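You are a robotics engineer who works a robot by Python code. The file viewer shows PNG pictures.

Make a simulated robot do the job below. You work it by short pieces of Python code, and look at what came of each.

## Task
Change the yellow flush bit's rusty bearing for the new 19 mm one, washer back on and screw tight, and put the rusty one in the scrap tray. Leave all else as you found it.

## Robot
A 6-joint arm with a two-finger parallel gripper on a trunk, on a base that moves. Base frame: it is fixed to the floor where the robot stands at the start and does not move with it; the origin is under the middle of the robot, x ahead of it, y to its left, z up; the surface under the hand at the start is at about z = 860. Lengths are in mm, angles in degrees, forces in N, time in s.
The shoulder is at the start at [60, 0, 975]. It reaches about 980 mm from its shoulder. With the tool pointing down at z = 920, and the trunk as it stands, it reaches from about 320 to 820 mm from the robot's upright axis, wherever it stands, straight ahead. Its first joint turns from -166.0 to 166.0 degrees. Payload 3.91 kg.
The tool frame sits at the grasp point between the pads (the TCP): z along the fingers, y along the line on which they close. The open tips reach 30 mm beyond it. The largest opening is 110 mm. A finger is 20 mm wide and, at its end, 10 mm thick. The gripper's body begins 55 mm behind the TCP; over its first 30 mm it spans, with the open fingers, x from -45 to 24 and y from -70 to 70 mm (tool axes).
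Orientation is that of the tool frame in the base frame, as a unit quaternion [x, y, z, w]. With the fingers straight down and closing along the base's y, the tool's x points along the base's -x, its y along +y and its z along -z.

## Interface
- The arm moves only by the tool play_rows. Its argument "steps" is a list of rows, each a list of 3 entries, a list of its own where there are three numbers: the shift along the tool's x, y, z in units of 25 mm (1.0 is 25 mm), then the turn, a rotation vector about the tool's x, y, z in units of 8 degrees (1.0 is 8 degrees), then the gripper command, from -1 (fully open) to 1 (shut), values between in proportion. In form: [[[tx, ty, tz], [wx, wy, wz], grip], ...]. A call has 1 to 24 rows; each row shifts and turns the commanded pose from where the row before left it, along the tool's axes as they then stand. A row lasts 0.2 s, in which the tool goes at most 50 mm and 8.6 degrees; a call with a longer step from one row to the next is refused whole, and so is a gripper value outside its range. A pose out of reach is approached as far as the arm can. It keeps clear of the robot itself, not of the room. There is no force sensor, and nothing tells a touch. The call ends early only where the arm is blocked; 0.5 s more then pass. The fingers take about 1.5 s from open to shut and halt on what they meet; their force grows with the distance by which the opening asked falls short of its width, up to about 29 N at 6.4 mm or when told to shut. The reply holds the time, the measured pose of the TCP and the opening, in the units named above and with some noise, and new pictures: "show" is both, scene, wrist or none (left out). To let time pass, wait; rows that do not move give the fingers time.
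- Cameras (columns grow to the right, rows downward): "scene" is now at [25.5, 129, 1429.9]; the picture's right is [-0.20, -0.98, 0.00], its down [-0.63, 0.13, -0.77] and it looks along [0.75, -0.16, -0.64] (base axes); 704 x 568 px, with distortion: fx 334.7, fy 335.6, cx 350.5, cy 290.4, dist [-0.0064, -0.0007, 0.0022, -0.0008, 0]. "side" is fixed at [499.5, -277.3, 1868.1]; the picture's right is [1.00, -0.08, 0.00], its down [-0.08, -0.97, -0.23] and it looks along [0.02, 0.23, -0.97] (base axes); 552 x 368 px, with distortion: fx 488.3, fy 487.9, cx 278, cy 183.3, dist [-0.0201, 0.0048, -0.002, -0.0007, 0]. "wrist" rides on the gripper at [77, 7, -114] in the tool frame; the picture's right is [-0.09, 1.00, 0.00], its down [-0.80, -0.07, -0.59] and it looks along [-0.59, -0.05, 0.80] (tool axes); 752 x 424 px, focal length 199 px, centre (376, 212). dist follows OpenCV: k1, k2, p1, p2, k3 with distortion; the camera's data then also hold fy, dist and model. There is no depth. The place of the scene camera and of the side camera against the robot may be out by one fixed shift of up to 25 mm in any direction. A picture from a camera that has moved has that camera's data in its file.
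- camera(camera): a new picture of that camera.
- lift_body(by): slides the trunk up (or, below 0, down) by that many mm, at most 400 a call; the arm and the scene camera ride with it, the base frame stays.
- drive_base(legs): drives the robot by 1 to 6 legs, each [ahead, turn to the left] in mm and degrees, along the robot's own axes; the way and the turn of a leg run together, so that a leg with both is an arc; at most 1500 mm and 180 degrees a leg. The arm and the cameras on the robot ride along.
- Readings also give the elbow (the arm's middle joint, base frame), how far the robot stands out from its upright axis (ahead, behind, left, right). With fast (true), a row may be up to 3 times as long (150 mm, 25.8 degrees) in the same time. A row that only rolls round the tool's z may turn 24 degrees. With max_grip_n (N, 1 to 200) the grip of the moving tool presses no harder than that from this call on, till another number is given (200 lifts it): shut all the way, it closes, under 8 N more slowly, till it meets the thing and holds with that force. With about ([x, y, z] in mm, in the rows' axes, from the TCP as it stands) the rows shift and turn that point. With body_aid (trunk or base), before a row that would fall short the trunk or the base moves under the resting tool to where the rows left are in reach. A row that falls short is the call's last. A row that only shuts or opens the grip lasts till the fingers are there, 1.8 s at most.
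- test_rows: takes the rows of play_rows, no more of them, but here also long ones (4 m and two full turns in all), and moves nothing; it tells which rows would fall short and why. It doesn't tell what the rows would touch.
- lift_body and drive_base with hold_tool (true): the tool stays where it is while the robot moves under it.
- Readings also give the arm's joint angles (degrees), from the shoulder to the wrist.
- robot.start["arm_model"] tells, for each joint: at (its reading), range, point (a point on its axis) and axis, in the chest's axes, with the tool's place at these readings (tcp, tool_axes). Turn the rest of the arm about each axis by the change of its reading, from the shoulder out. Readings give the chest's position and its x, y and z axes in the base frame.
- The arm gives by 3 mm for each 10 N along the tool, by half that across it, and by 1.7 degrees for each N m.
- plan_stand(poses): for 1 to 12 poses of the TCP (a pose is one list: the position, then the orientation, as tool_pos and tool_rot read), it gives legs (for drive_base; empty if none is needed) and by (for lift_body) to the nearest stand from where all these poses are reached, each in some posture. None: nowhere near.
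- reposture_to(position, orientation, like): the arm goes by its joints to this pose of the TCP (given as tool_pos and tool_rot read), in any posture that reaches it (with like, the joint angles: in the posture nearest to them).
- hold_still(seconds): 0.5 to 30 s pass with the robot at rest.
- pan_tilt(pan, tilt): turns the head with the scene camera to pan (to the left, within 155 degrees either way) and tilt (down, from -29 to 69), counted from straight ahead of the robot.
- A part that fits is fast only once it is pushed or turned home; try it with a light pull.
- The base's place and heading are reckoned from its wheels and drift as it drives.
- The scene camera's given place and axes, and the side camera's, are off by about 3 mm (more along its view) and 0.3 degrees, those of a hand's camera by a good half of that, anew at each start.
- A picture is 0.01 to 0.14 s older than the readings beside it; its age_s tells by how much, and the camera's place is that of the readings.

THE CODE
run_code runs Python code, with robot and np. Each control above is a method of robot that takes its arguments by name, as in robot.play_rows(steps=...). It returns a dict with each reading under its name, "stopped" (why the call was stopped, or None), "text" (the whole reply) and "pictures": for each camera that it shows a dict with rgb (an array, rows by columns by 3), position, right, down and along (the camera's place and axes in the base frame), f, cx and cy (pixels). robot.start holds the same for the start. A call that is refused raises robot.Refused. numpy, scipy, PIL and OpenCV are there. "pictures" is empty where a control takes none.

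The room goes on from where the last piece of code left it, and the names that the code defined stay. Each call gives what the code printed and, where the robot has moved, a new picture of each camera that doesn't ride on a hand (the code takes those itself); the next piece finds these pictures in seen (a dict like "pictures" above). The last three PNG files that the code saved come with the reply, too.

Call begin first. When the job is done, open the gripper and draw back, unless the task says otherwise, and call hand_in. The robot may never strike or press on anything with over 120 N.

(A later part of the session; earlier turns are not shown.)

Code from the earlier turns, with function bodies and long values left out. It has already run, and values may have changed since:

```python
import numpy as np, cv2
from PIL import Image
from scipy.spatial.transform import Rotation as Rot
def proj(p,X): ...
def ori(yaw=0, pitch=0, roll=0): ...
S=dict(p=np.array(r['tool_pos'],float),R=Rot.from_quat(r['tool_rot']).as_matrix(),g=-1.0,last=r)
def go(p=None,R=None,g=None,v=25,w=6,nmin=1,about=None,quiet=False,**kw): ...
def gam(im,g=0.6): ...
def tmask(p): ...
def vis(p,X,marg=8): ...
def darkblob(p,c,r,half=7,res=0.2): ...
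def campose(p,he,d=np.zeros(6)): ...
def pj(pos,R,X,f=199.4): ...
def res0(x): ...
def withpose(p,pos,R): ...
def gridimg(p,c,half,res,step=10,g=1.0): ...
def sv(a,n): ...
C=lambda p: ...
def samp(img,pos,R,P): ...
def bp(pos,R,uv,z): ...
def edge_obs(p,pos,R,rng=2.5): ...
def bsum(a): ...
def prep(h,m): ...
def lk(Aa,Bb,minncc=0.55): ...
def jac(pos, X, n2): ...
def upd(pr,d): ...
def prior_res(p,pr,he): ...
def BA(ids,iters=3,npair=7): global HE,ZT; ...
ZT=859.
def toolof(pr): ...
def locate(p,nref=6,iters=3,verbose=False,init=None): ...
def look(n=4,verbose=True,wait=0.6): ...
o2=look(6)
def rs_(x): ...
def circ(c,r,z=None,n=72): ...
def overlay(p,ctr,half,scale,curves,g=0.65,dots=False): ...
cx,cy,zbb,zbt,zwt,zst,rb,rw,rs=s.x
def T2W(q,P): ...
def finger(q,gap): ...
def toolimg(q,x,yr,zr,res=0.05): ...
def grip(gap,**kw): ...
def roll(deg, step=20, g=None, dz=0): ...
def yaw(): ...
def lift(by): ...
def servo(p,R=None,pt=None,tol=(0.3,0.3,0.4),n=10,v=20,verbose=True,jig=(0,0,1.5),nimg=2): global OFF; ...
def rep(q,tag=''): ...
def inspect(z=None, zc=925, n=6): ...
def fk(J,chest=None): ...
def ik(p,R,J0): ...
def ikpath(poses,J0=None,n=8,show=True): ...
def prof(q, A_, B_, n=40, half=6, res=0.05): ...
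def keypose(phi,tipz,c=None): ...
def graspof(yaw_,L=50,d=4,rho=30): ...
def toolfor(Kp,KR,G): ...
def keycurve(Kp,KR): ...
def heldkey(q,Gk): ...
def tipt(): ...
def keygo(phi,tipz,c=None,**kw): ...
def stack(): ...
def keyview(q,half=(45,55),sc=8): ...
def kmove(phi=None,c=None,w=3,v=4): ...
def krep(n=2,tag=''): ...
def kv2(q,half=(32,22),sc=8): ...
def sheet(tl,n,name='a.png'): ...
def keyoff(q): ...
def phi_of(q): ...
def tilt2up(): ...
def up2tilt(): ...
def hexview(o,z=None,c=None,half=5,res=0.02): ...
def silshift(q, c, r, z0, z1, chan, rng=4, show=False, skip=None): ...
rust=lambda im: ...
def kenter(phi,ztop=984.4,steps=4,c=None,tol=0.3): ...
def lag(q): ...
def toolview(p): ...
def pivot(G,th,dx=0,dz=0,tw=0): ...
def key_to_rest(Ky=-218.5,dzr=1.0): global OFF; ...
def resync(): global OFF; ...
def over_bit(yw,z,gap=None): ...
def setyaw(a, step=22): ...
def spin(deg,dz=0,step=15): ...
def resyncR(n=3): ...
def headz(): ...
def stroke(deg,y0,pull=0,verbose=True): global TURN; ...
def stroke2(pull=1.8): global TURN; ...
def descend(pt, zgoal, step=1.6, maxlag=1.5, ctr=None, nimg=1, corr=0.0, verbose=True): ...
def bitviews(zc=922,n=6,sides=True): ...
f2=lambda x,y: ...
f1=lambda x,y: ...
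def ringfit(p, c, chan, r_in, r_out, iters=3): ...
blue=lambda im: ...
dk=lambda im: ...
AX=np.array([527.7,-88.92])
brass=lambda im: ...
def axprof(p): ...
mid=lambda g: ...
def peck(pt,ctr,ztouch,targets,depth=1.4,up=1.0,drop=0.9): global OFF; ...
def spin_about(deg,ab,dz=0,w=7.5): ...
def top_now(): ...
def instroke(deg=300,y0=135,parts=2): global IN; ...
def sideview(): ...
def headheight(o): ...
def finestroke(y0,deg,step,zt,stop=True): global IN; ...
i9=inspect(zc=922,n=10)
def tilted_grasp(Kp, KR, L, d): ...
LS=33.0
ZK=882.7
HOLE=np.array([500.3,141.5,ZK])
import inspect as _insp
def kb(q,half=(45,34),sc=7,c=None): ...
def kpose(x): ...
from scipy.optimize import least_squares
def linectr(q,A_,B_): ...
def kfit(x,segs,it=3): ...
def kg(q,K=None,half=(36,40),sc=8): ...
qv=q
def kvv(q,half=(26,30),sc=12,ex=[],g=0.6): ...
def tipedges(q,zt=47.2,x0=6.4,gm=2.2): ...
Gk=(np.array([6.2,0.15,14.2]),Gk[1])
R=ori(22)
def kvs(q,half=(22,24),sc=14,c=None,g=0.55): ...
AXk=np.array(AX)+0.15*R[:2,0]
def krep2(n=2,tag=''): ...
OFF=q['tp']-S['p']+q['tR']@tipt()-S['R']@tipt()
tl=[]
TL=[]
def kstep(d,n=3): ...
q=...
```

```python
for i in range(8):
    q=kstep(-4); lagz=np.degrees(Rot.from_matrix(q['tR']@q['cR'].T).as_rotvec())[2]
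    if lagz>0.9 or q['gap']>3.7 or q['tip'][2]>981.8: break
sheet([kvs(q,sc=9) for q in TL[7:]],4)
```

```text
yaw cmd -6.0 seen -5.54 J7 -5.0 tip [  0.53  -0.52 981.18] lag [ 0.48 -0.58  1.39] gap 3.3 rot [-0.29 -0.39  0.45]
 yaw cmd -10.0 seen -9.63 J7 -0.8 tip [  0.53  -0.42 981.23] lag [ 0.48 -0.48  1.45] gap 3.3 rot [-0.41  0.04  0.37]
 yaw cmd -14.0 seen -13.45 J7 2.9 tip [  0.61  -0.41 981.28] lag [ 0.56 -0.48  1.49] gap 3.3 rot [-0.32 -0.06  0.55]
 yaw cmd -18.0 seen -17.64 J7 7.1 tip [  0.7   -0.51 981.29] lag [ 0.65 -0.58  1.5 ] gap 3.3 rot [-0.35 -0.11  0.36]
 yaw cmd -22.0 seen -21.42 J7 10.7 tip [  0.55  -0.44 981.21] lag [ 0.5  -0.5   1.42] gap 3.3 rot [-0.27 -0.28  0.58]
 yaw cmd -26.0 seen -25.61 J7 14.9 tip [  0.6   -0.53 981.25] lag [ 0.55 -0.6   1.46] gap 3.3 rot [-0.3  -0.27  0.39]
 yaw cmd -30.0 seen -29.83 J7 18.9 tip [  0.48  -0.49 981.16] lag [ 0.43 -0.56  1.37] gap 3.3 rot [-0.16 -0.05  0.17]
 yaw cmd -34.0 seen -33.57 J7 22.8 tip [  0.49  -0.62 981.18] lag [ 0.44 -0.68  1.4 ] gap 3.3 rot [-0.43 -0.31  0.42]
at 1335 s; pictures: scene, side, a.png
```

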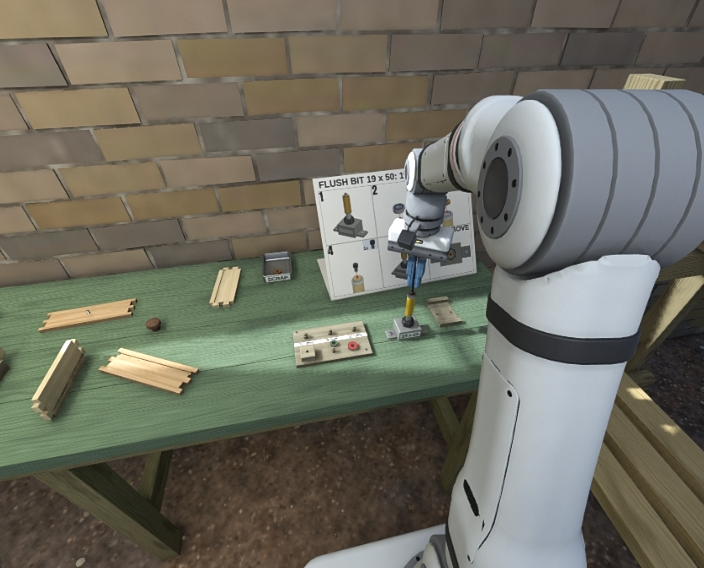

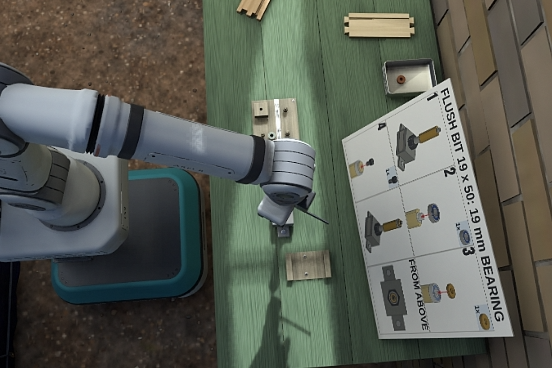

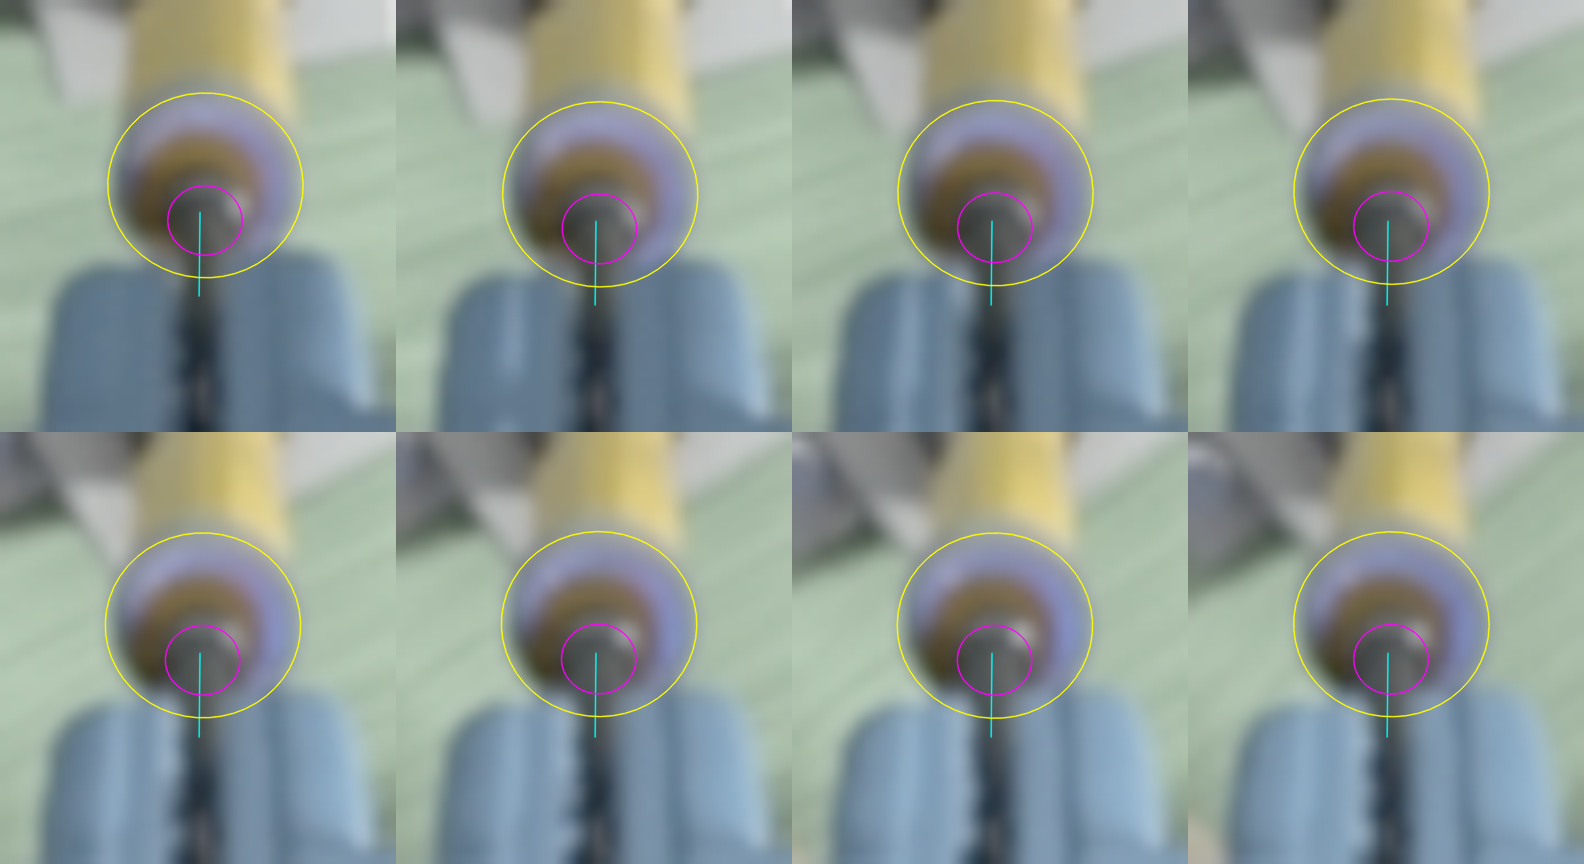

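```python
def armangle(q,dbg=False):
    p=q['side']; Kp,KR=heldkey(q,Gk); a=KR[:,0]; b=np.array([-a[1],a[0],0])
    ss=np.arange(30,110,1.0); ts=np.arange(-30,30,0.25)
    P=(Kp[None,None]+ss[:,None,None]*a+ts[None,:,None]*b).reshape(-1,3); uv=proj(p,P).reshape(len(ss),len(ts),2).astype(np.float32)
    im=cv2.remap(p['rgb'],uv[...,0],uv[...,1],cv2.INTER_CUBIC); return im
sheet([cv2.resize(armangle(q),None,fx=1,fy=4,interpolation=cv2.INTER_CUBIC) for q in TL],5,'a.png')
sc=robot.camera(camera='scene')['pictures']['scene']
u,v=410,305
sv(np.array(Image.fromarray(gam(sc['rgb'],0.7)).crop((u-40,v-45,u+40,v+45)).resize((720,810),Image.BICUBIC)),'b.png')
print([round(float(np.degrees(Rot.from_matrix(q['tR']@q['cR'].T).as_rotvec())[2]),2) for q in TL])
```

```text
[0.09, 0.36, 0.3, 0.44, 0.47, 0.24, 0.46, 0.45, 0.37, 0.55, 0.36, 0.58, 0.39, 0.17, 0.42]
at 1335 s; pictures: a.png, b.png
```

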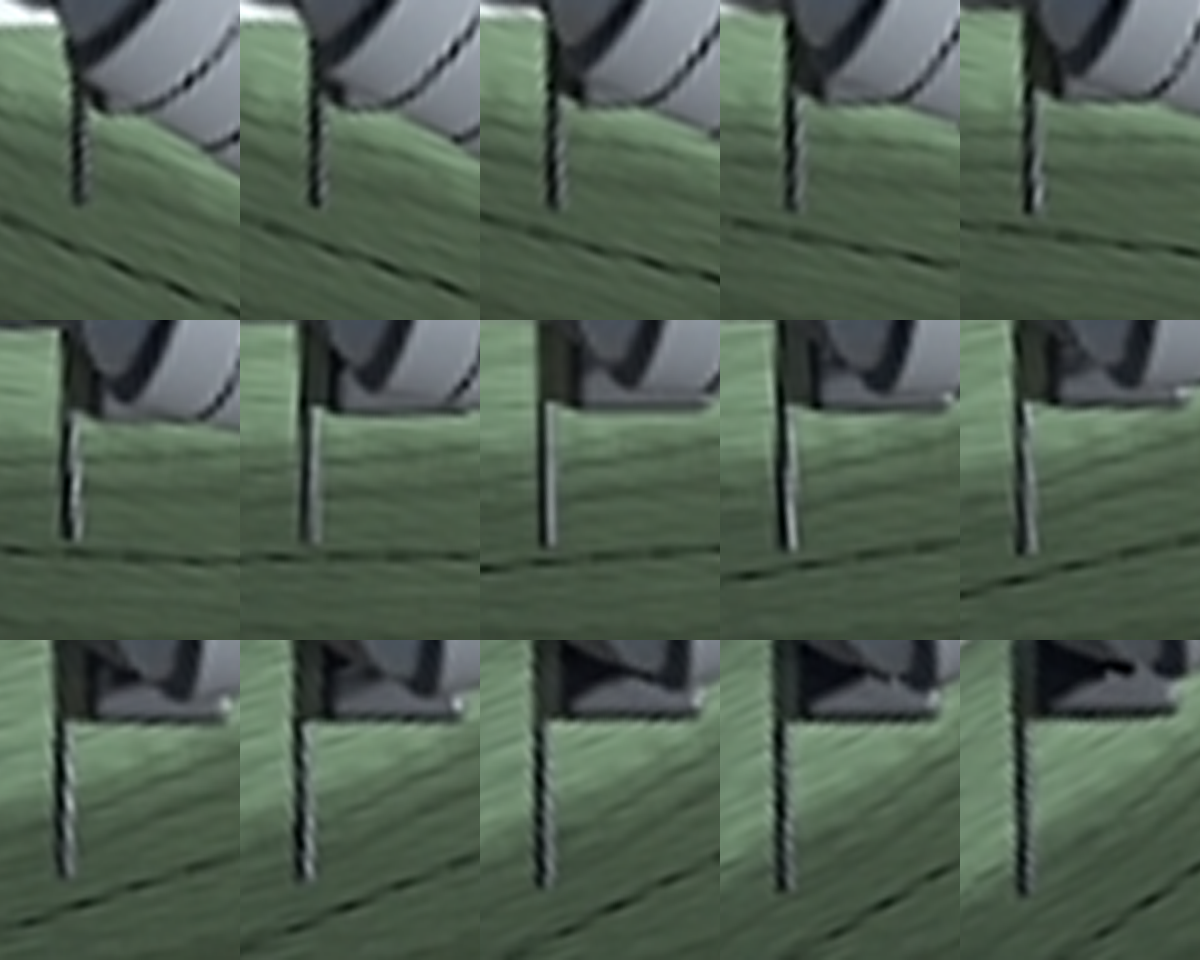

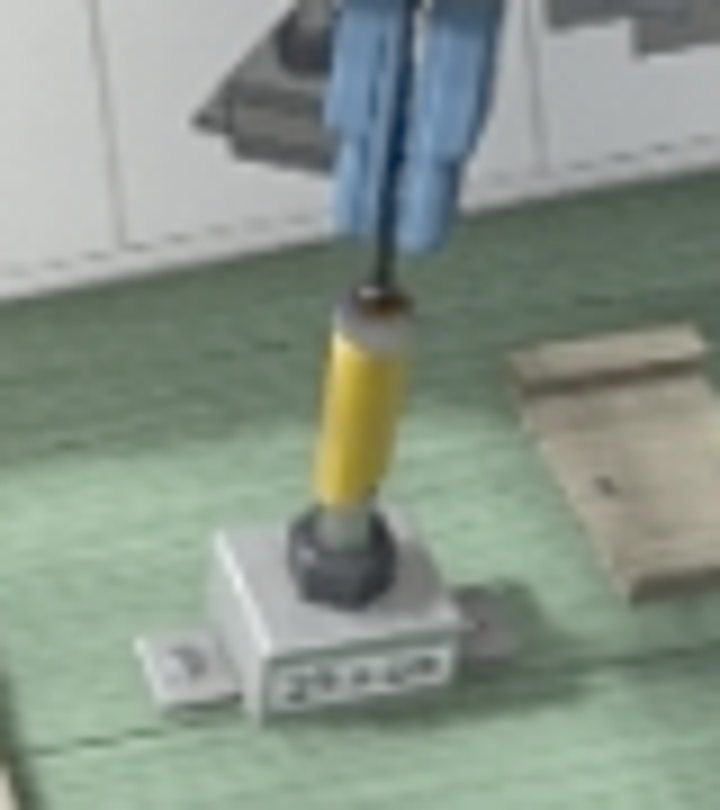

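```python
n0=len(TL)
for i in range(10):
    q=kstep(-5,2); lagz=np.degrees(Rot.from_matrix(q['tR']@q['cR'].T).as_rotvec())[2]
    if lagz>0.9 or q['gap']>3.7 or q['tip'][2]>981.8: break
sheet([cv2.resize(armangle(q),None,fx=1,fy=4,interpolation=cv2.INTER_CUBIC) for q in TL[n0:]],5,'b.png')
sheet([kvs(q,sc=7) for q in TL[n0:]],5)
```

```text
yaw cmd -39.0 seen -38.73 J7 27.9 tip [  0.5   -0.59 981.11] lag [ 0.45 -0.65  1.32] gap 3.3 rot [-0.31  0.06  0.27]
 yaw cmd -44.0 seen -43.42 J7 32.5 tip [  0.44  -0.57 981.03] lag [ 0.39 -0.63  1.24] gap 3.3 rot [-0.2   0.16  0.58]
 yaw cmd -49.0 seen -48.46 J7 37.3 tip [  0.65  -0.7  981.06] lag [ 0.6  -0.76  1.27] gap 3.3 rot [-0.14 -0.06  0.54]
 yaw cmd -54.0 seen -53.45 J7 42.5 tip [  0.59  -0.77 980.92] lag [ 0.53 -0.84  1.14] gap 3.3 rot [-0.31 -0.17  0.55]
 yaw cmd -59.0 seen -58.41 J7 47.5 tip [  0.43  -0.86 980.86] lag [ 0.38 -0.93  1.07] gap 3.3 rot [-0.32  0.23  0.59]
 yaw cmd -64.0 seen -63.44 J7 52.4 tip [  0.38  -0.98 980.83] lag [ 0.33 -1.04  1.04] gap 3.3 rot [-0.17  0.19  0.56]
 yaw cmd -69.0 seen -68.32 J7 57.2 tip [  0.36  -0.77 980.83] lag [ 0.31 -0.83  1.05] gap 3.3 rot [-0.29 -0.06  0.68]
 yaw cmd -74.0 seen -73.53 J7 62.2 tip [  0.56  -0.86 980.77] lag [ 0.51 -0.92  0.98] gap 3.3 rot [-0.11  0.21  0.47]
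 yaw cmd -79.0 seen -78.67 J7 67.4 tip [  0.38  -0.82 980.74] lag [ 0.33 -0.88  0.95] gap 3.3 rot [-0.21  0.01  0.33]
 yaw cmd -84.0 seen -83.59 J7 72.2 tip [  0.14  -0.88 980.72] lag [ 0.09 -0.94  0.93] gap 3.3 rot [-0.14  0.04  0.41]
at 1348 s; pictures: scene, side, b.png, a.png
```

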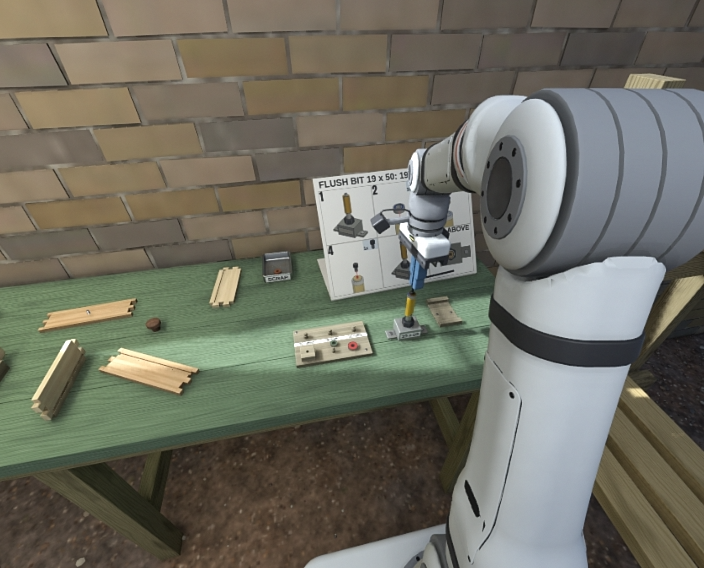

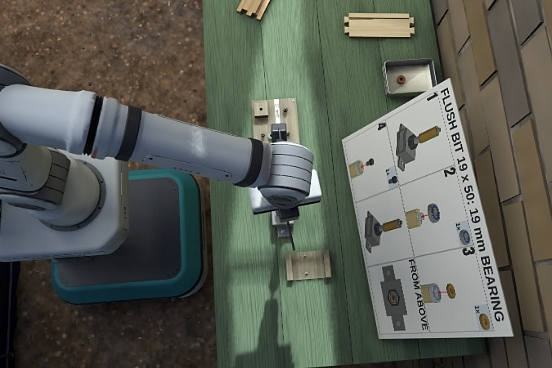

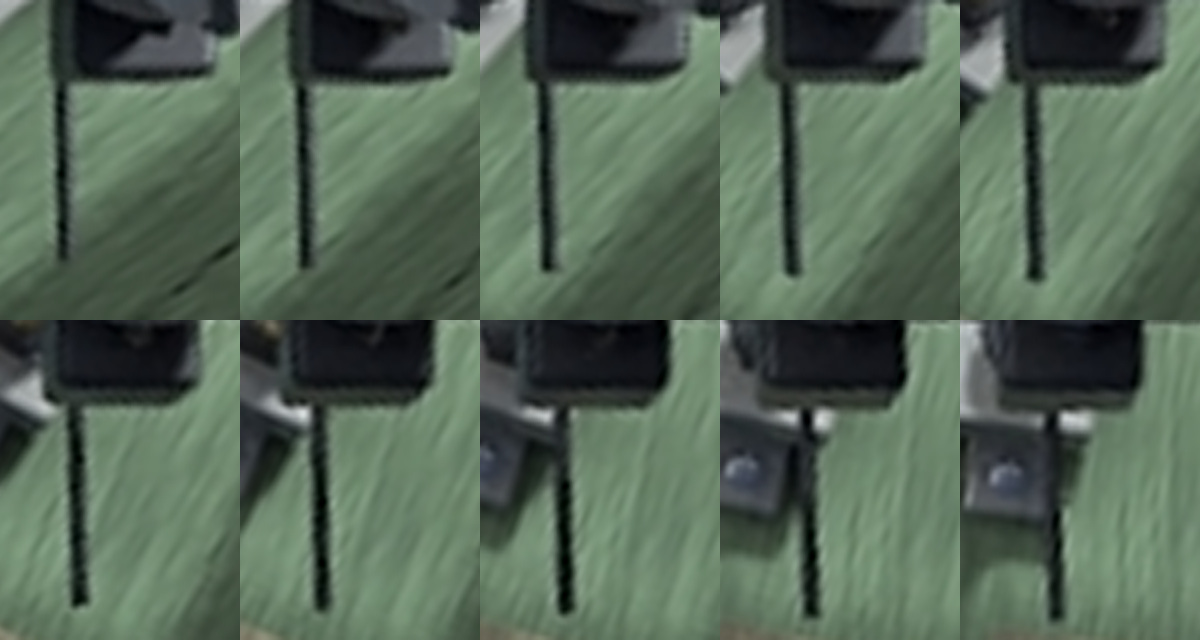

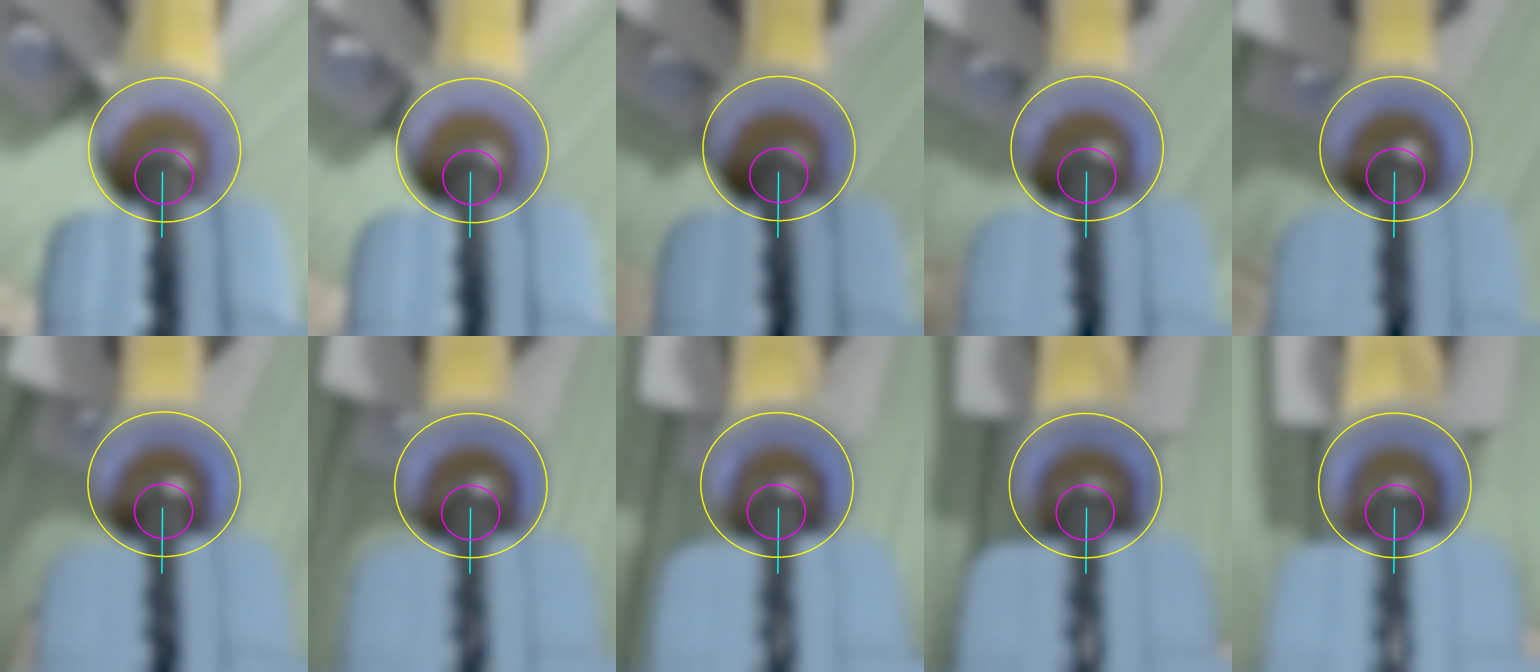

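```python
spin_about(2,tipt(),w=2); q=krep2(2)
go(S['p']+[0,0,8],quiet=True,v=4); q=krep2(2); print(tipedges(q))
go(S['p']+[0,0,22],quiet=True,v=15)
def inspk(n=8):
    go([S['p'][0],S['p'][1],max(S['p'][2],1055)],quiet=True); go([533,-158,1055],ori(-90),quiet=True); S['yaw']=-90; go([533,-158,926],quiet=True,v=20); o=look(n,False); go([533,-158,1055],quiet=True); return o
j1=inspk(); rep(j1)
sheet([hexview(o2),hexview(i9),hexview(j1)],3)
```

```text
yaw cmd -82.0 seen -82.11 J7 70.8 tip [  0.3   -0.84 980.7 ] lag [ 0.25 -0.91  0.91] gap 3.3 rot [-0.24 -0.03 -0.11]
 yaw cmd -82.0 seen -82.12 J7 71.0 tip [  0.08  -1.2  980.96] lag [ 0.03 -1.26 -6.83] gap 3.3 rot [-0.25  0.25 -0.12]
(np.float64(-0.25), np.float64(0.85), np.float64(0.3), np.float64(1.1), np.float64(8.4))
 tool [ 533.72 -159.11  927.69] -cmd [ 0.72 -1.11  1.69] rot-cmd [ 0.09 -0.13  0.28] gap 3.2 t 1356.1
at 1356 s; pictures: scene, side, a.png
```

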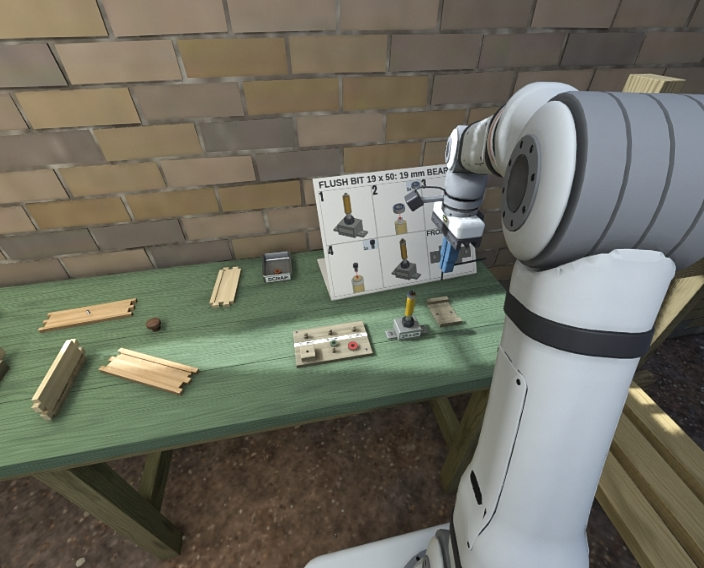

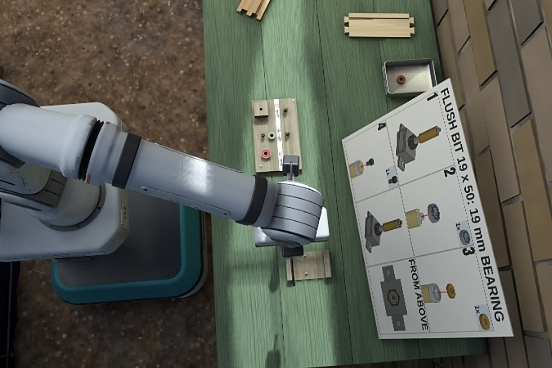

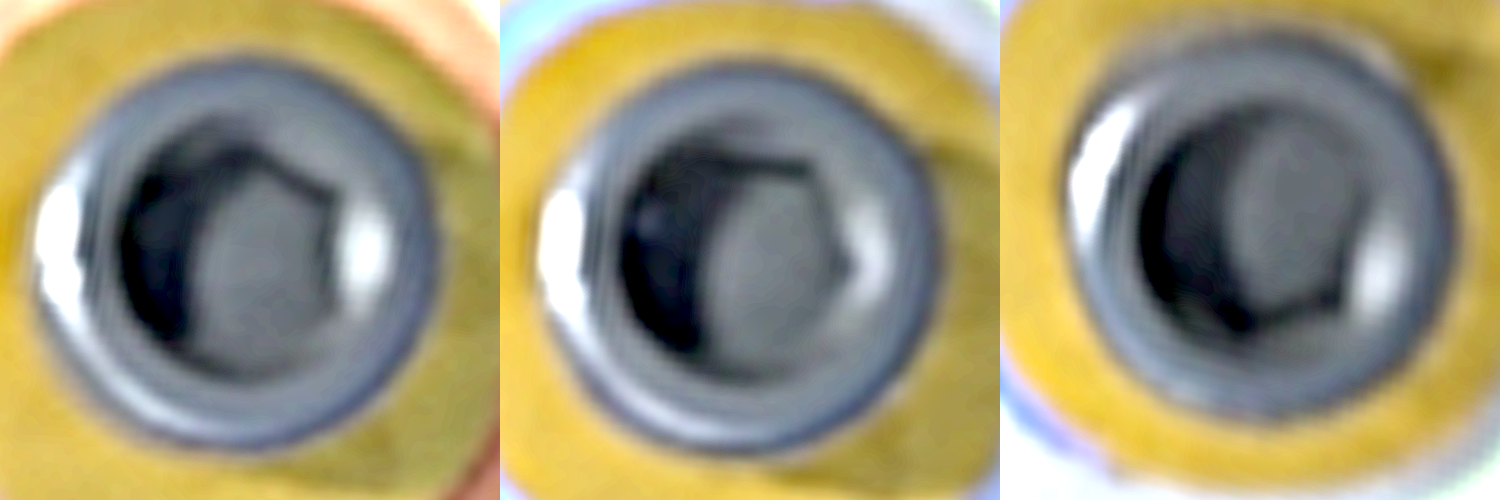

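```python
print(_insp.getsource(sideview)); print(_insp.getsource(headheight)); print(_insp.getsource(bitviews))
q=look(4,False); print(tipedges(q),tipedges(q,gm=1),tipedges(j1),tipedges(j1,gm=1))
sc=robot.camera(camera='scene')['pictures']['scene']; s0=robot.start['pictures']['scene']
def cr(p,u,v,hx=30,hy=40,s=9): return np.array(Image.fromarray(gam(p['rgb'],0.7)).crop((u-hx,v-hy,u+hx,v+hy)).resize((2*hx*s,2*hy*s),Image.BICUBIC))
sheet([cr(s0,410,310),cr(sc,410,310),cr(sc,455,262)],3,'b.png')
sheet([kvv(qv),kvv(q)],2)
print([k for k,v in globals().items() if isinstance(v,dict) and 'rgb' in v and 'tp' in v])
```

```text
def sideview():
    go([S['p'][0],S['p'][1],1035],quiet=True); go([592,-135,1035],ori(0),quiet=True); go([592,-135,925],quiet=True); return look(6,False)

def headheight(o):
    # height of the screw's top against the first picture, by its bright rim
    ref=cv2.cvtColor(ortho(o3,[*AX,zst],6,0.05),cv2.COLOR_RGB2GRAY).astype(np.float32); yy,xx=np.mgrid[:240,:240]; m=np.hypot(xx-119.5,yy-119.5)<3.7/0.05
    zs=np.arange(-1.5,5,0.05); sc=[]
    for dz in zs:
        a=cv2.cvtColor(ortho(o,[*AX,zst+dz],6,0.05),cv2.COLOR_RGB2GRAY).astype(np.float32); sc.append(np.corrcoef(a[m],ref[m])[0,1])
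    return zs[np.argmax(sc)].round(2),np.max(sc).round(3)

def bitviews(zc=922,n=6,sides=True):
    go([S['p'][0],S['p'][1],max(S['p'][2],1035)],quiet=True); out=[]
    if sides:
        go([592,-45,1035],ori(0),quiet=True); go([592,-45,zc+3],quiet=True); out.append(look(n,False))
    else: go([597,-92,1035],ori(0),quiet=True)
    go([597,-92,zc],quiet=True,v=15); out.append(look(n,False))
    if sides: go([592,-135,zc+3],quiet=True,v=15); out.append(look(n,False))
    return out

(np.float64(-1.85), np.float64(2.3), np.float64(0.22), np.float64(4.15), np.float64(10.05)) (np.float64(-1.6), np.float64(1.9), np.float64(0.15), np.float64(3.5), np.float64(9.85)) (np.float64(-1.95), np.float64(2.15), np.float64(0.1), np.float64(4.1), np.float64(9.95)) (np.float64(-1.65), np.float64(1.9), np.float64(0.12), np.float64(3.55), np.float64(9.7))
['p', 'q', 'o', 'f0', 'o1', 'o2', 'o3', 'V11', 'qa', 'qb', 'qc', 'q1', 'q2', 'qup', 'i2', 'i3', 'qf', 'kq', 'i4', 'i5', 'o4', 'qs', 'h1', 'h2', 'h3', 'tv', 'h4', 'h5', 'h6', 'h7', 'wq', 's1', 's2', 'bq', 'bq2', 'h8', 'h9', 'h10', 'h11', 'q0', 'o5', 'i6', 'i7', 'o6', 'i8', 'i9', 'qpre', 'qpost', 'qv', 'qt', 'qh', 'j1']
at 1357 s; pictures: scene, side, b.png, a.png
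```

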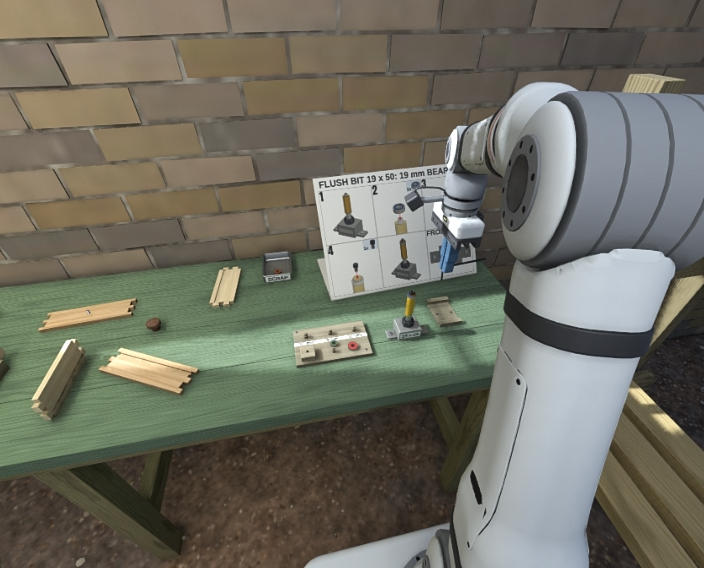

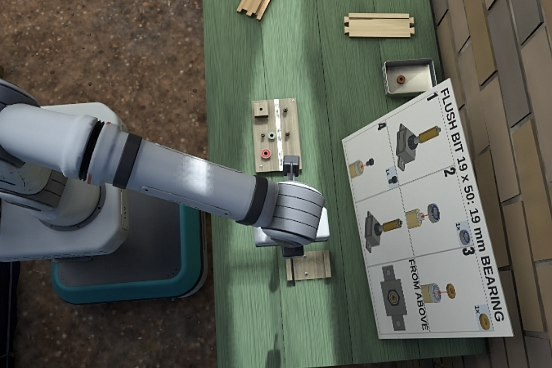

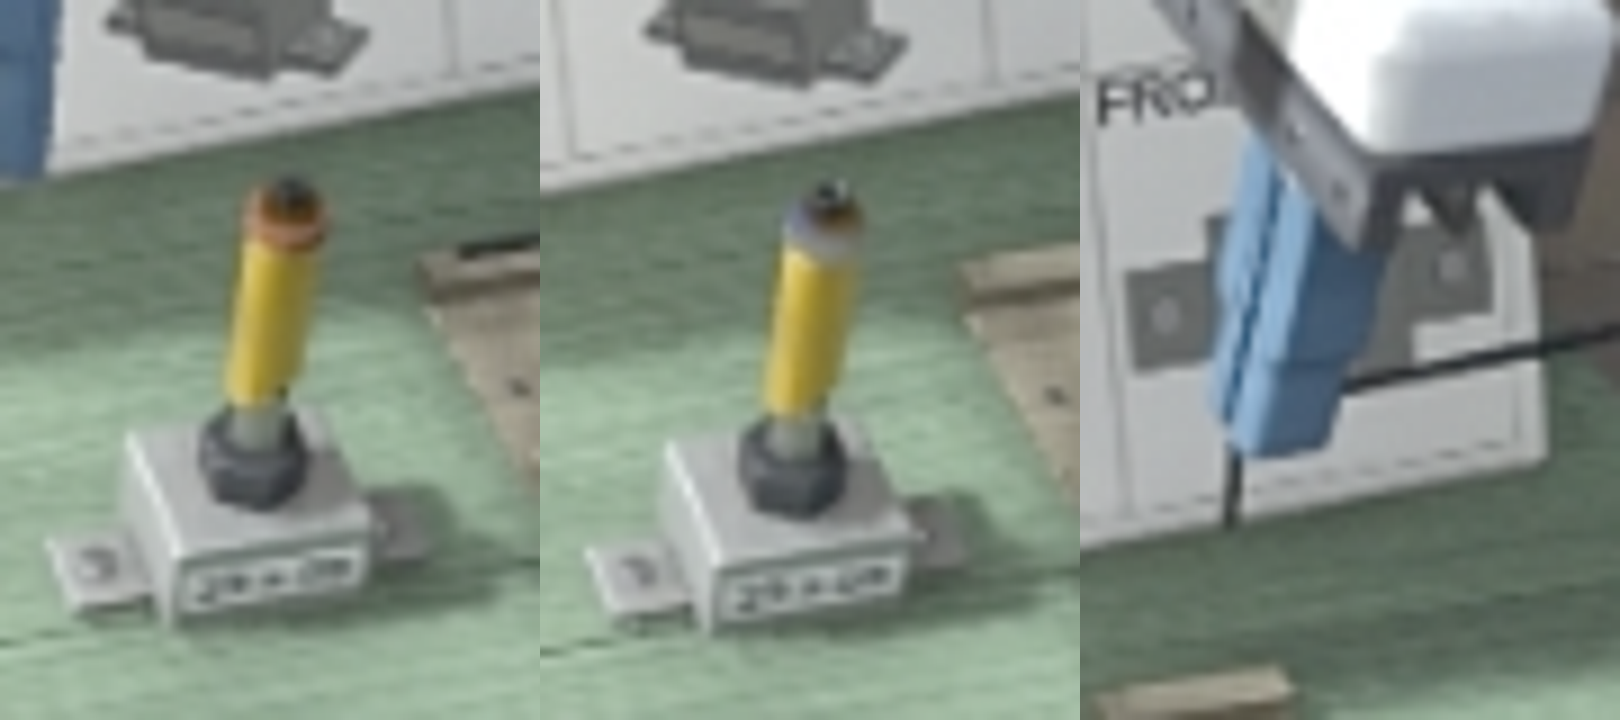

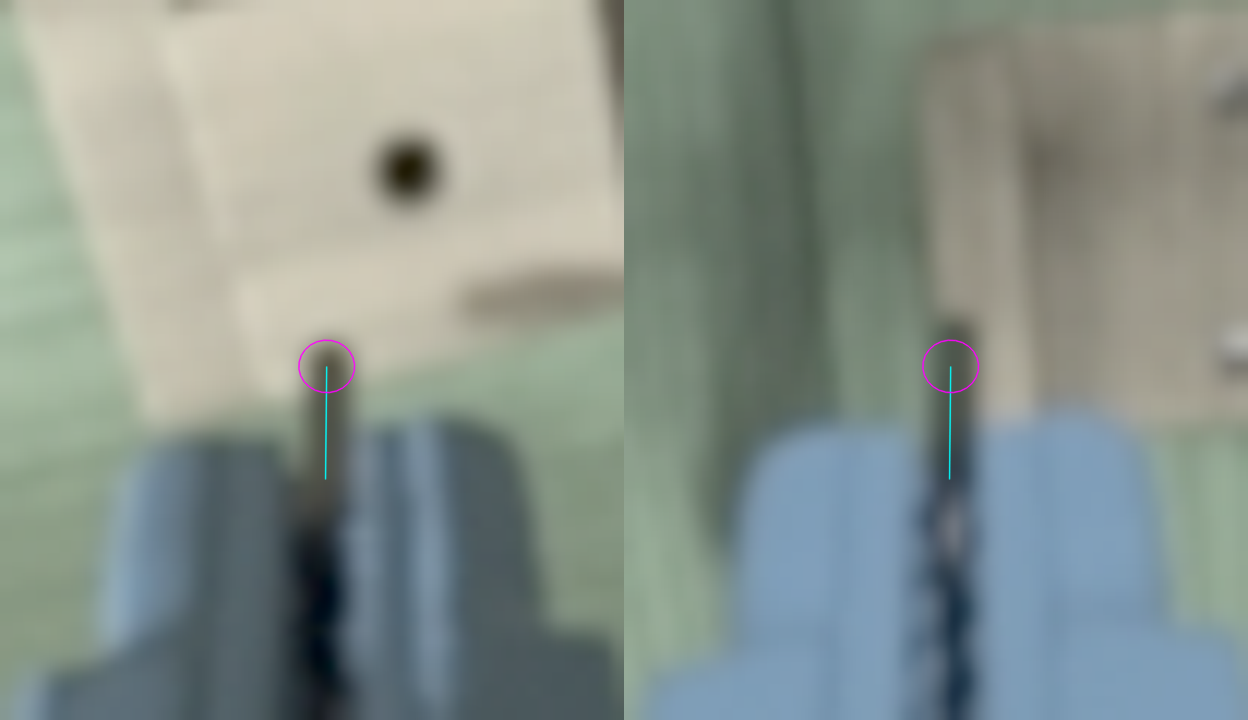

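```python
def armline(q,sh=np.zeros(3),G=None,s0=55,s1=88):
    G=Gk if G is None else G
    p=q['side']; Kp,KR=heldkey(q,G); a=KR[:,0]; b=np.array([-a[1],a[0],0])
    ss=np.arange(40,110,0.25); ts=np.arange(-16,16,0.1)
    P=(Kp[None,None]+sh+ss[:,None,None]*a+ts[None,:,None]*b).reshape(-1,3); uv=proj(p,P).reshape(len(ss),len(ts),2).astype(np.float32)
    im=cv2.remap(p['rgb'].astype(np.float32),uv[...,0],uv[...,1],cv2.INTER_CUBIC); return ss,ts,im
def cen(ts,pr):
    c=pr[:,1]-0.5*(pr[:,0]+pr[:,2])+0.15*pr[:,1]; c=cv2.GaussianBlur(c[None].astype(np.float32),(0,0),8)[0]; i=c[20:-20].argmin()+20
    bg=np.median(c[max(0,i-80):i+80]); w=np.clip(bg-c,0,None)*(abs(ts-ts[i])<4); w=np.clip(w-0.3*w.max(),0,None); return (w*ts).sum()/w.sum()
rows=[]
for q in TL:
    ss,ts,im=armline(q)
    a=heldkey(q,Gk)[1][:,0]; 
    t1=cen(ts,im[(ss>72)&(ss<81)].mean(0))
    c=im[:,abs(ts-t1)<1.2].mean(1); c=c[:,1]-0.5*(c[:,0]+c[:,2])+0.15*c[:,1]; d=np.gradient(cv2.GaussianBlur(c[None],(0,0),4)[0]); e=ss[140:][d[140:].argmax()]
    t2=cen(ts,im[(ss>e-14)&(ss<e-3)].mean(0))
    rows.append((q['yaw'],e,t2))
rows=np.array(rows); ya=np.radians(rows[:,0])
# end along the arm = L + shift.a ; use it to get the camera's shift, independent of twist
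A=np.c_[np.ones(len(ya)),np.cos(ya),np.sin(ya)]; s=least_squares(lambda x:A@x-rows[:,1],[92,0,0],loss='soft_l1',f_scale=0.3).x; print('L,shift',s.round(2))
lat=rows[:,2]-(-s[1]*np.sin(ya)+s[2]*np.cos(ya))
for r_,l in zip(rows,lat): print(r_.round(1),'twist',np.degrees(l/84).round(2))
```

```text
L,shift [ 92.34  -7.34 -13.27]
[ 22.1  81.  -10.3] twist -0.52
[ 18.4  81.5 -11.1] twist -0.58
[ 14.3  82.  -11.9] twist -0.59
[ 10.4  82.5 -12.1] twist -0.28
[  6.5  83.  -12.8] twist -0.33
[  2.2  84.2 -13.5] twist -0.34
[ -1.5  85.2 -13.7] twist -0.16
[ -5.5  86.2 -14.6] twist -0.45
[ -9.6  87.2 -14.7] twist -0.27
[-13.5  88.5 -14.6] twist -0.02
[-17.6  89.5 -14.9] twist -0.02
[-21.4  90.2 -15. ] twist 0.01
[-25.6  91.5 -14.8] twist 0.23
[-29.8  92.5 -14.7] twist 0.33
[-33.6  93.8 -14.4] twist 0.46
[-38.7  94.8 -14. ] twist 0.67
[-43.4  96.5 -13.4] twist 0.85
[-48.5  97.5 -12.9] twist 0.94
[-53.5  98.5 -12.3] twist 1.06
[-58.4  99.8 -11.2] twist 1.37
[-63.4 101.  -10.3] twist 1.47
[-68.3 102.2  -9.6] twist 1.45
[-73.5 103.   -8.8] twist 1.36
[-78.7 104.   -7.5] twist 1.55
[-83.6  91.8  -7.5] twist 0.86
at 1357 s; pictures: none, as the robot has not moved
```

```python
Gk=(np.array([6.2,0.15,18.3]),Gk[1]); R=ori(-90)
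go([460,-205,1055],quiet=True); go(np.r_[460,-200,ZT+22]-R@tipt(),R,quiet=True); q=look(2,False); rep(q); OFF=q['tp']-S['p']
go(np.r_[460,-200,ZT+6]-R@tipt()-OFF,quiet=True,v=6); q=look(2,False); rep(q); OFF=q['tp']-S['p']
out=descend(tipt(),ZT-6,step=1.3,maxlag=1.0,nimg=2); qt=look(4,False); t=T2W(qt,tipt())[0]; print(t.round(2),'dz',t[2]-ZT)
go(S['p']+[0,0,12],quiet=True,v=6); q=look(5,False); zt=tipt()[2]+t[2]-ZT; print(zt,tipedges(q,zt=zt),tipedges(q,zt=zt,gm=1)); sv(kvv(q),'a.png')
```

```text
tool [ 460.02 -207.13  933.06] -cmd [ 0.17 -0.93  1.08] rot-cmd [ 0.1  -0.17  0.23] gap 3.2 t 1360.0
 tool [ 460.23 -205.58  916.14] -cmd [ 0.55 -0.31  1.24] rot-cmd [ 0.09 -0.13  0.24] gap 3.2 t 1361.4
  pt [ 460.58 -199.37  864.65] lag [0.2  0.01 1.11] gap 3.2 rot [ 0.09 -0.17  0.23]
[ 460.58 -199.29  864.65] dz 5.969256442751885
57.26925644275184 (np.float64(-2.4), np.float64(2.35), np.float64(-0.03), np.float64(4.75), np.float64(5.85)) (np.float64(-1.7), np.float64(2.0), np.float64(0.15), np.float64(3.7), np.float64(5.65))
at 1364 s; pictures: scene, side, a.png
```

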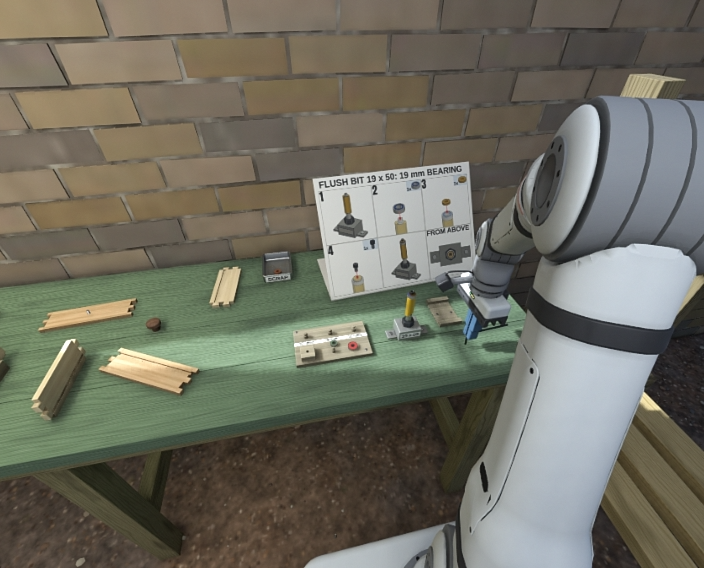

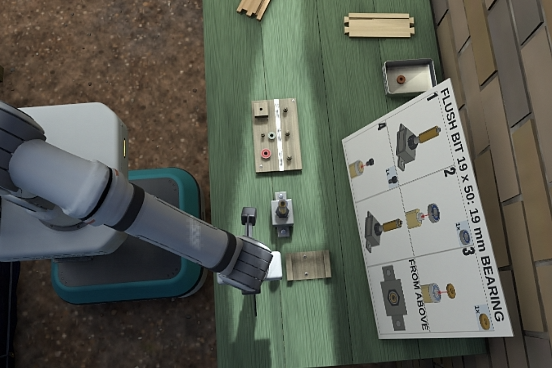

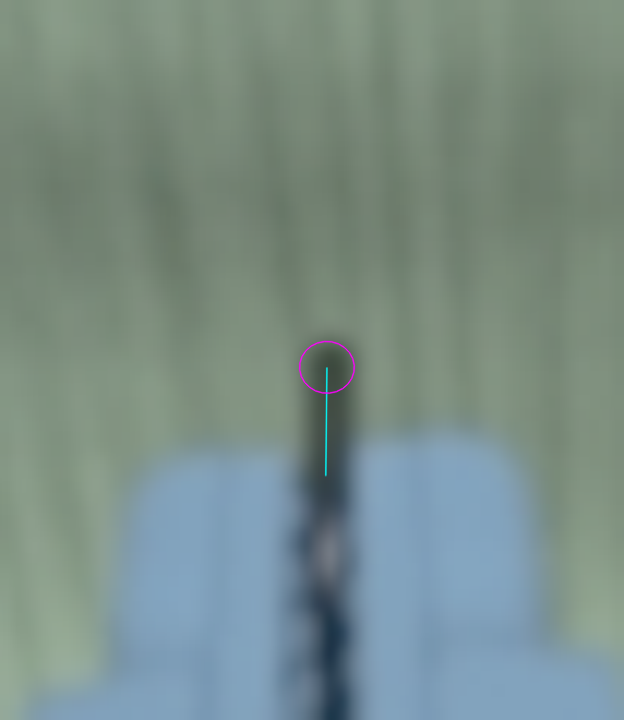

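```python
Gk=(np.array([6.0,0.15,24.3]),Gk[1])
go([460,-205,1080],quiet=True); 
for p_,y_ in ([470,-100,1100],-30),([470,0,1100],40),([470,100,1100],90): go(p_,ori(y_),quiet=True)
S['yaw']=90
q=look(2,False); rep(q); sc=robot.camera(camera='scene')['pictures']['scene']
Kh=heldkey(q,Gk); sv(overlay(sc,Kh[0]+Kh[1][:,0]*30,(55,35),10,[keycurve(*Kh)[0]],g=0.7),'a.png')
```

```text
tool [ 469.52  100.7  1100.07] -cmd [-0.48  0.7   0.07] rot-cmd [-0.05 -0.28 -0.04] gap 3.2 t 1374.0
at 1374 s; pictures: scene, side, a.png
```

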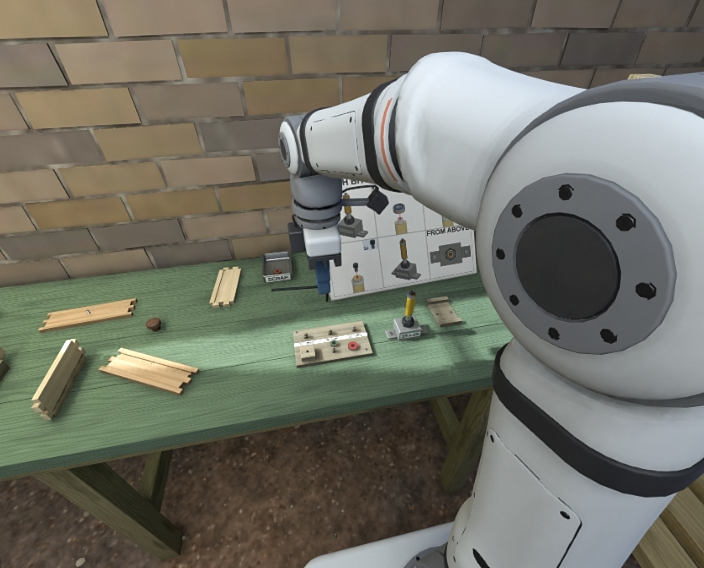

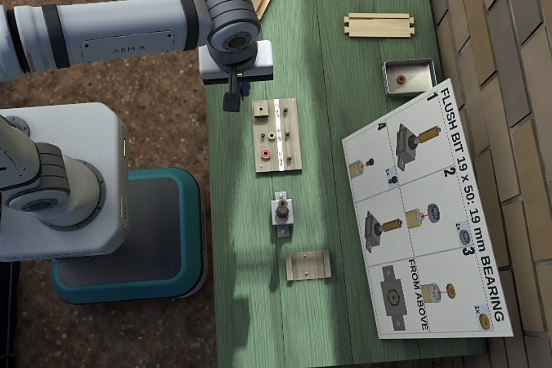

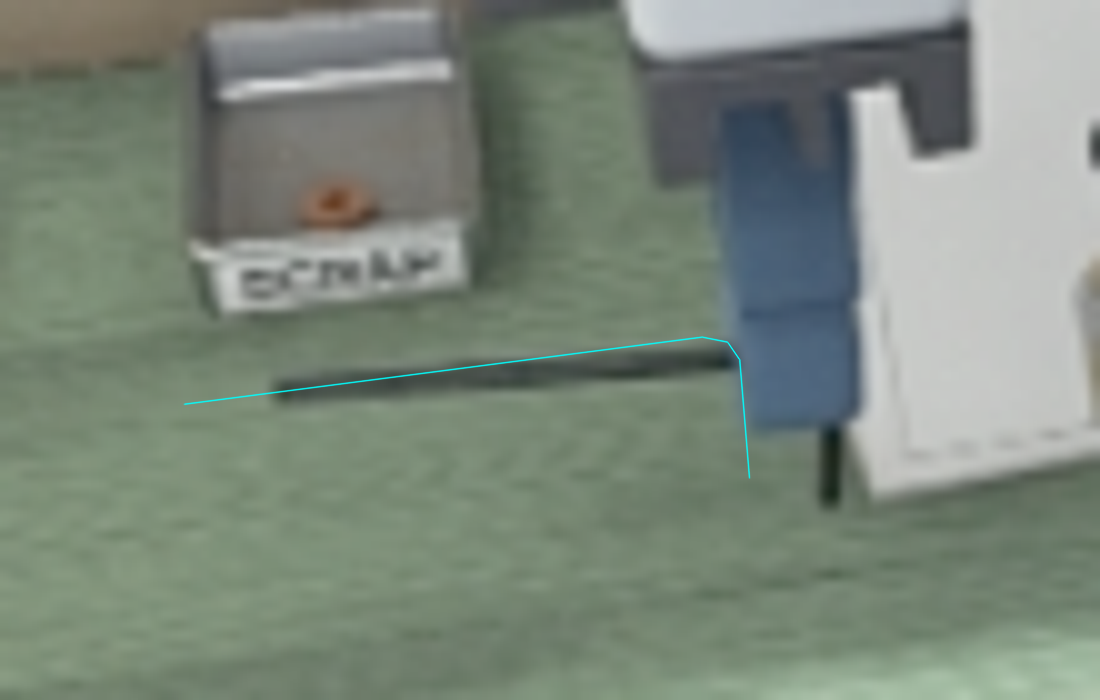

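```python
def Gvert(tipx,tipz,up):
    a=np.radians(up); KRt=np.c_[[-np.cos(a),0,-np.sin(a)],[-np.sin(a),0,np.cos(a)],[0,1,0]]
    return np.array([tipx,0.15,tipz])-KRt[:,1]*LS,KRt
Gk=Gvert(3.8,57.2,4.2); print(Gk[0],tipt())
def toblock(phi):
    global OFF
    R=toolfor(*keypose(phi,0),Gk)[1]
    go([480,120,1060],ori((90+phi)/2),quiet=True); go(np.r_[HOLE[:2],ZK+60]-R@tipt(),R,quiet=True); S['yaw']=phi
    go(np.r_[HOLE[:2],ZK+16]-R@tipt(),R,quiet=True,v=15); q=look(2,False); OFF=q['tp']-S['p']
    q=servo(np.r_[HOLE[:2],ZK+9],R,pt=tipt(),tol=(0.4,0.4,0.8),v=6); a=kvv(q,ex=[circ(HOLE,2.75,ZK,24)])
    q=servo(np.r_[HOLE[:2],ZK+1.5],R,pt=tipt(),tol=(0.3,0.3,0.7),v=5); OFF=T2W(q,tipt())[0]-(S['p']+S['R']@tipt())
    sheet([a,kvv(q,ex=[circ(HOLE,2.75,ZK,24)])],2)
toblock(165)
out=descend(tipt(),ZK-15,step=1.6,maxlag=1.2,nimg=1,ctr=HOLE)
```

```text
[ 6.21686051  0.15       24.28862225] [ 3.8   0.15 57.2 ]
servo 0 err [ 0.4  -0.19  0.64] off [-1.22  0.41  1.9 ] rot [ 0.2  -0.52 -0.08] sd [0.1  0.1  0.07] gap 3.2
servo 9 err [ 0.45  0.06 -0.21] off [ 0.27 -0.3   2.19] rot [ 0.22 -0.51 -0.09] sd [0.09 0.11 0.07] gap 3.2
  pt [  0.52  -0.03 882.85] lag [ 0.07 -0.09  0.46] gap 3.2 rot [ 0.23 -0.49 -0.09]
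  pt [  0.57  -0.05 882.81] lag [ 0.11 -0.11  2.02] gap 3.2 rot [ 0.22 -0.56 -0.09]
at 1395 s; pictures: scene, side, a.png
```

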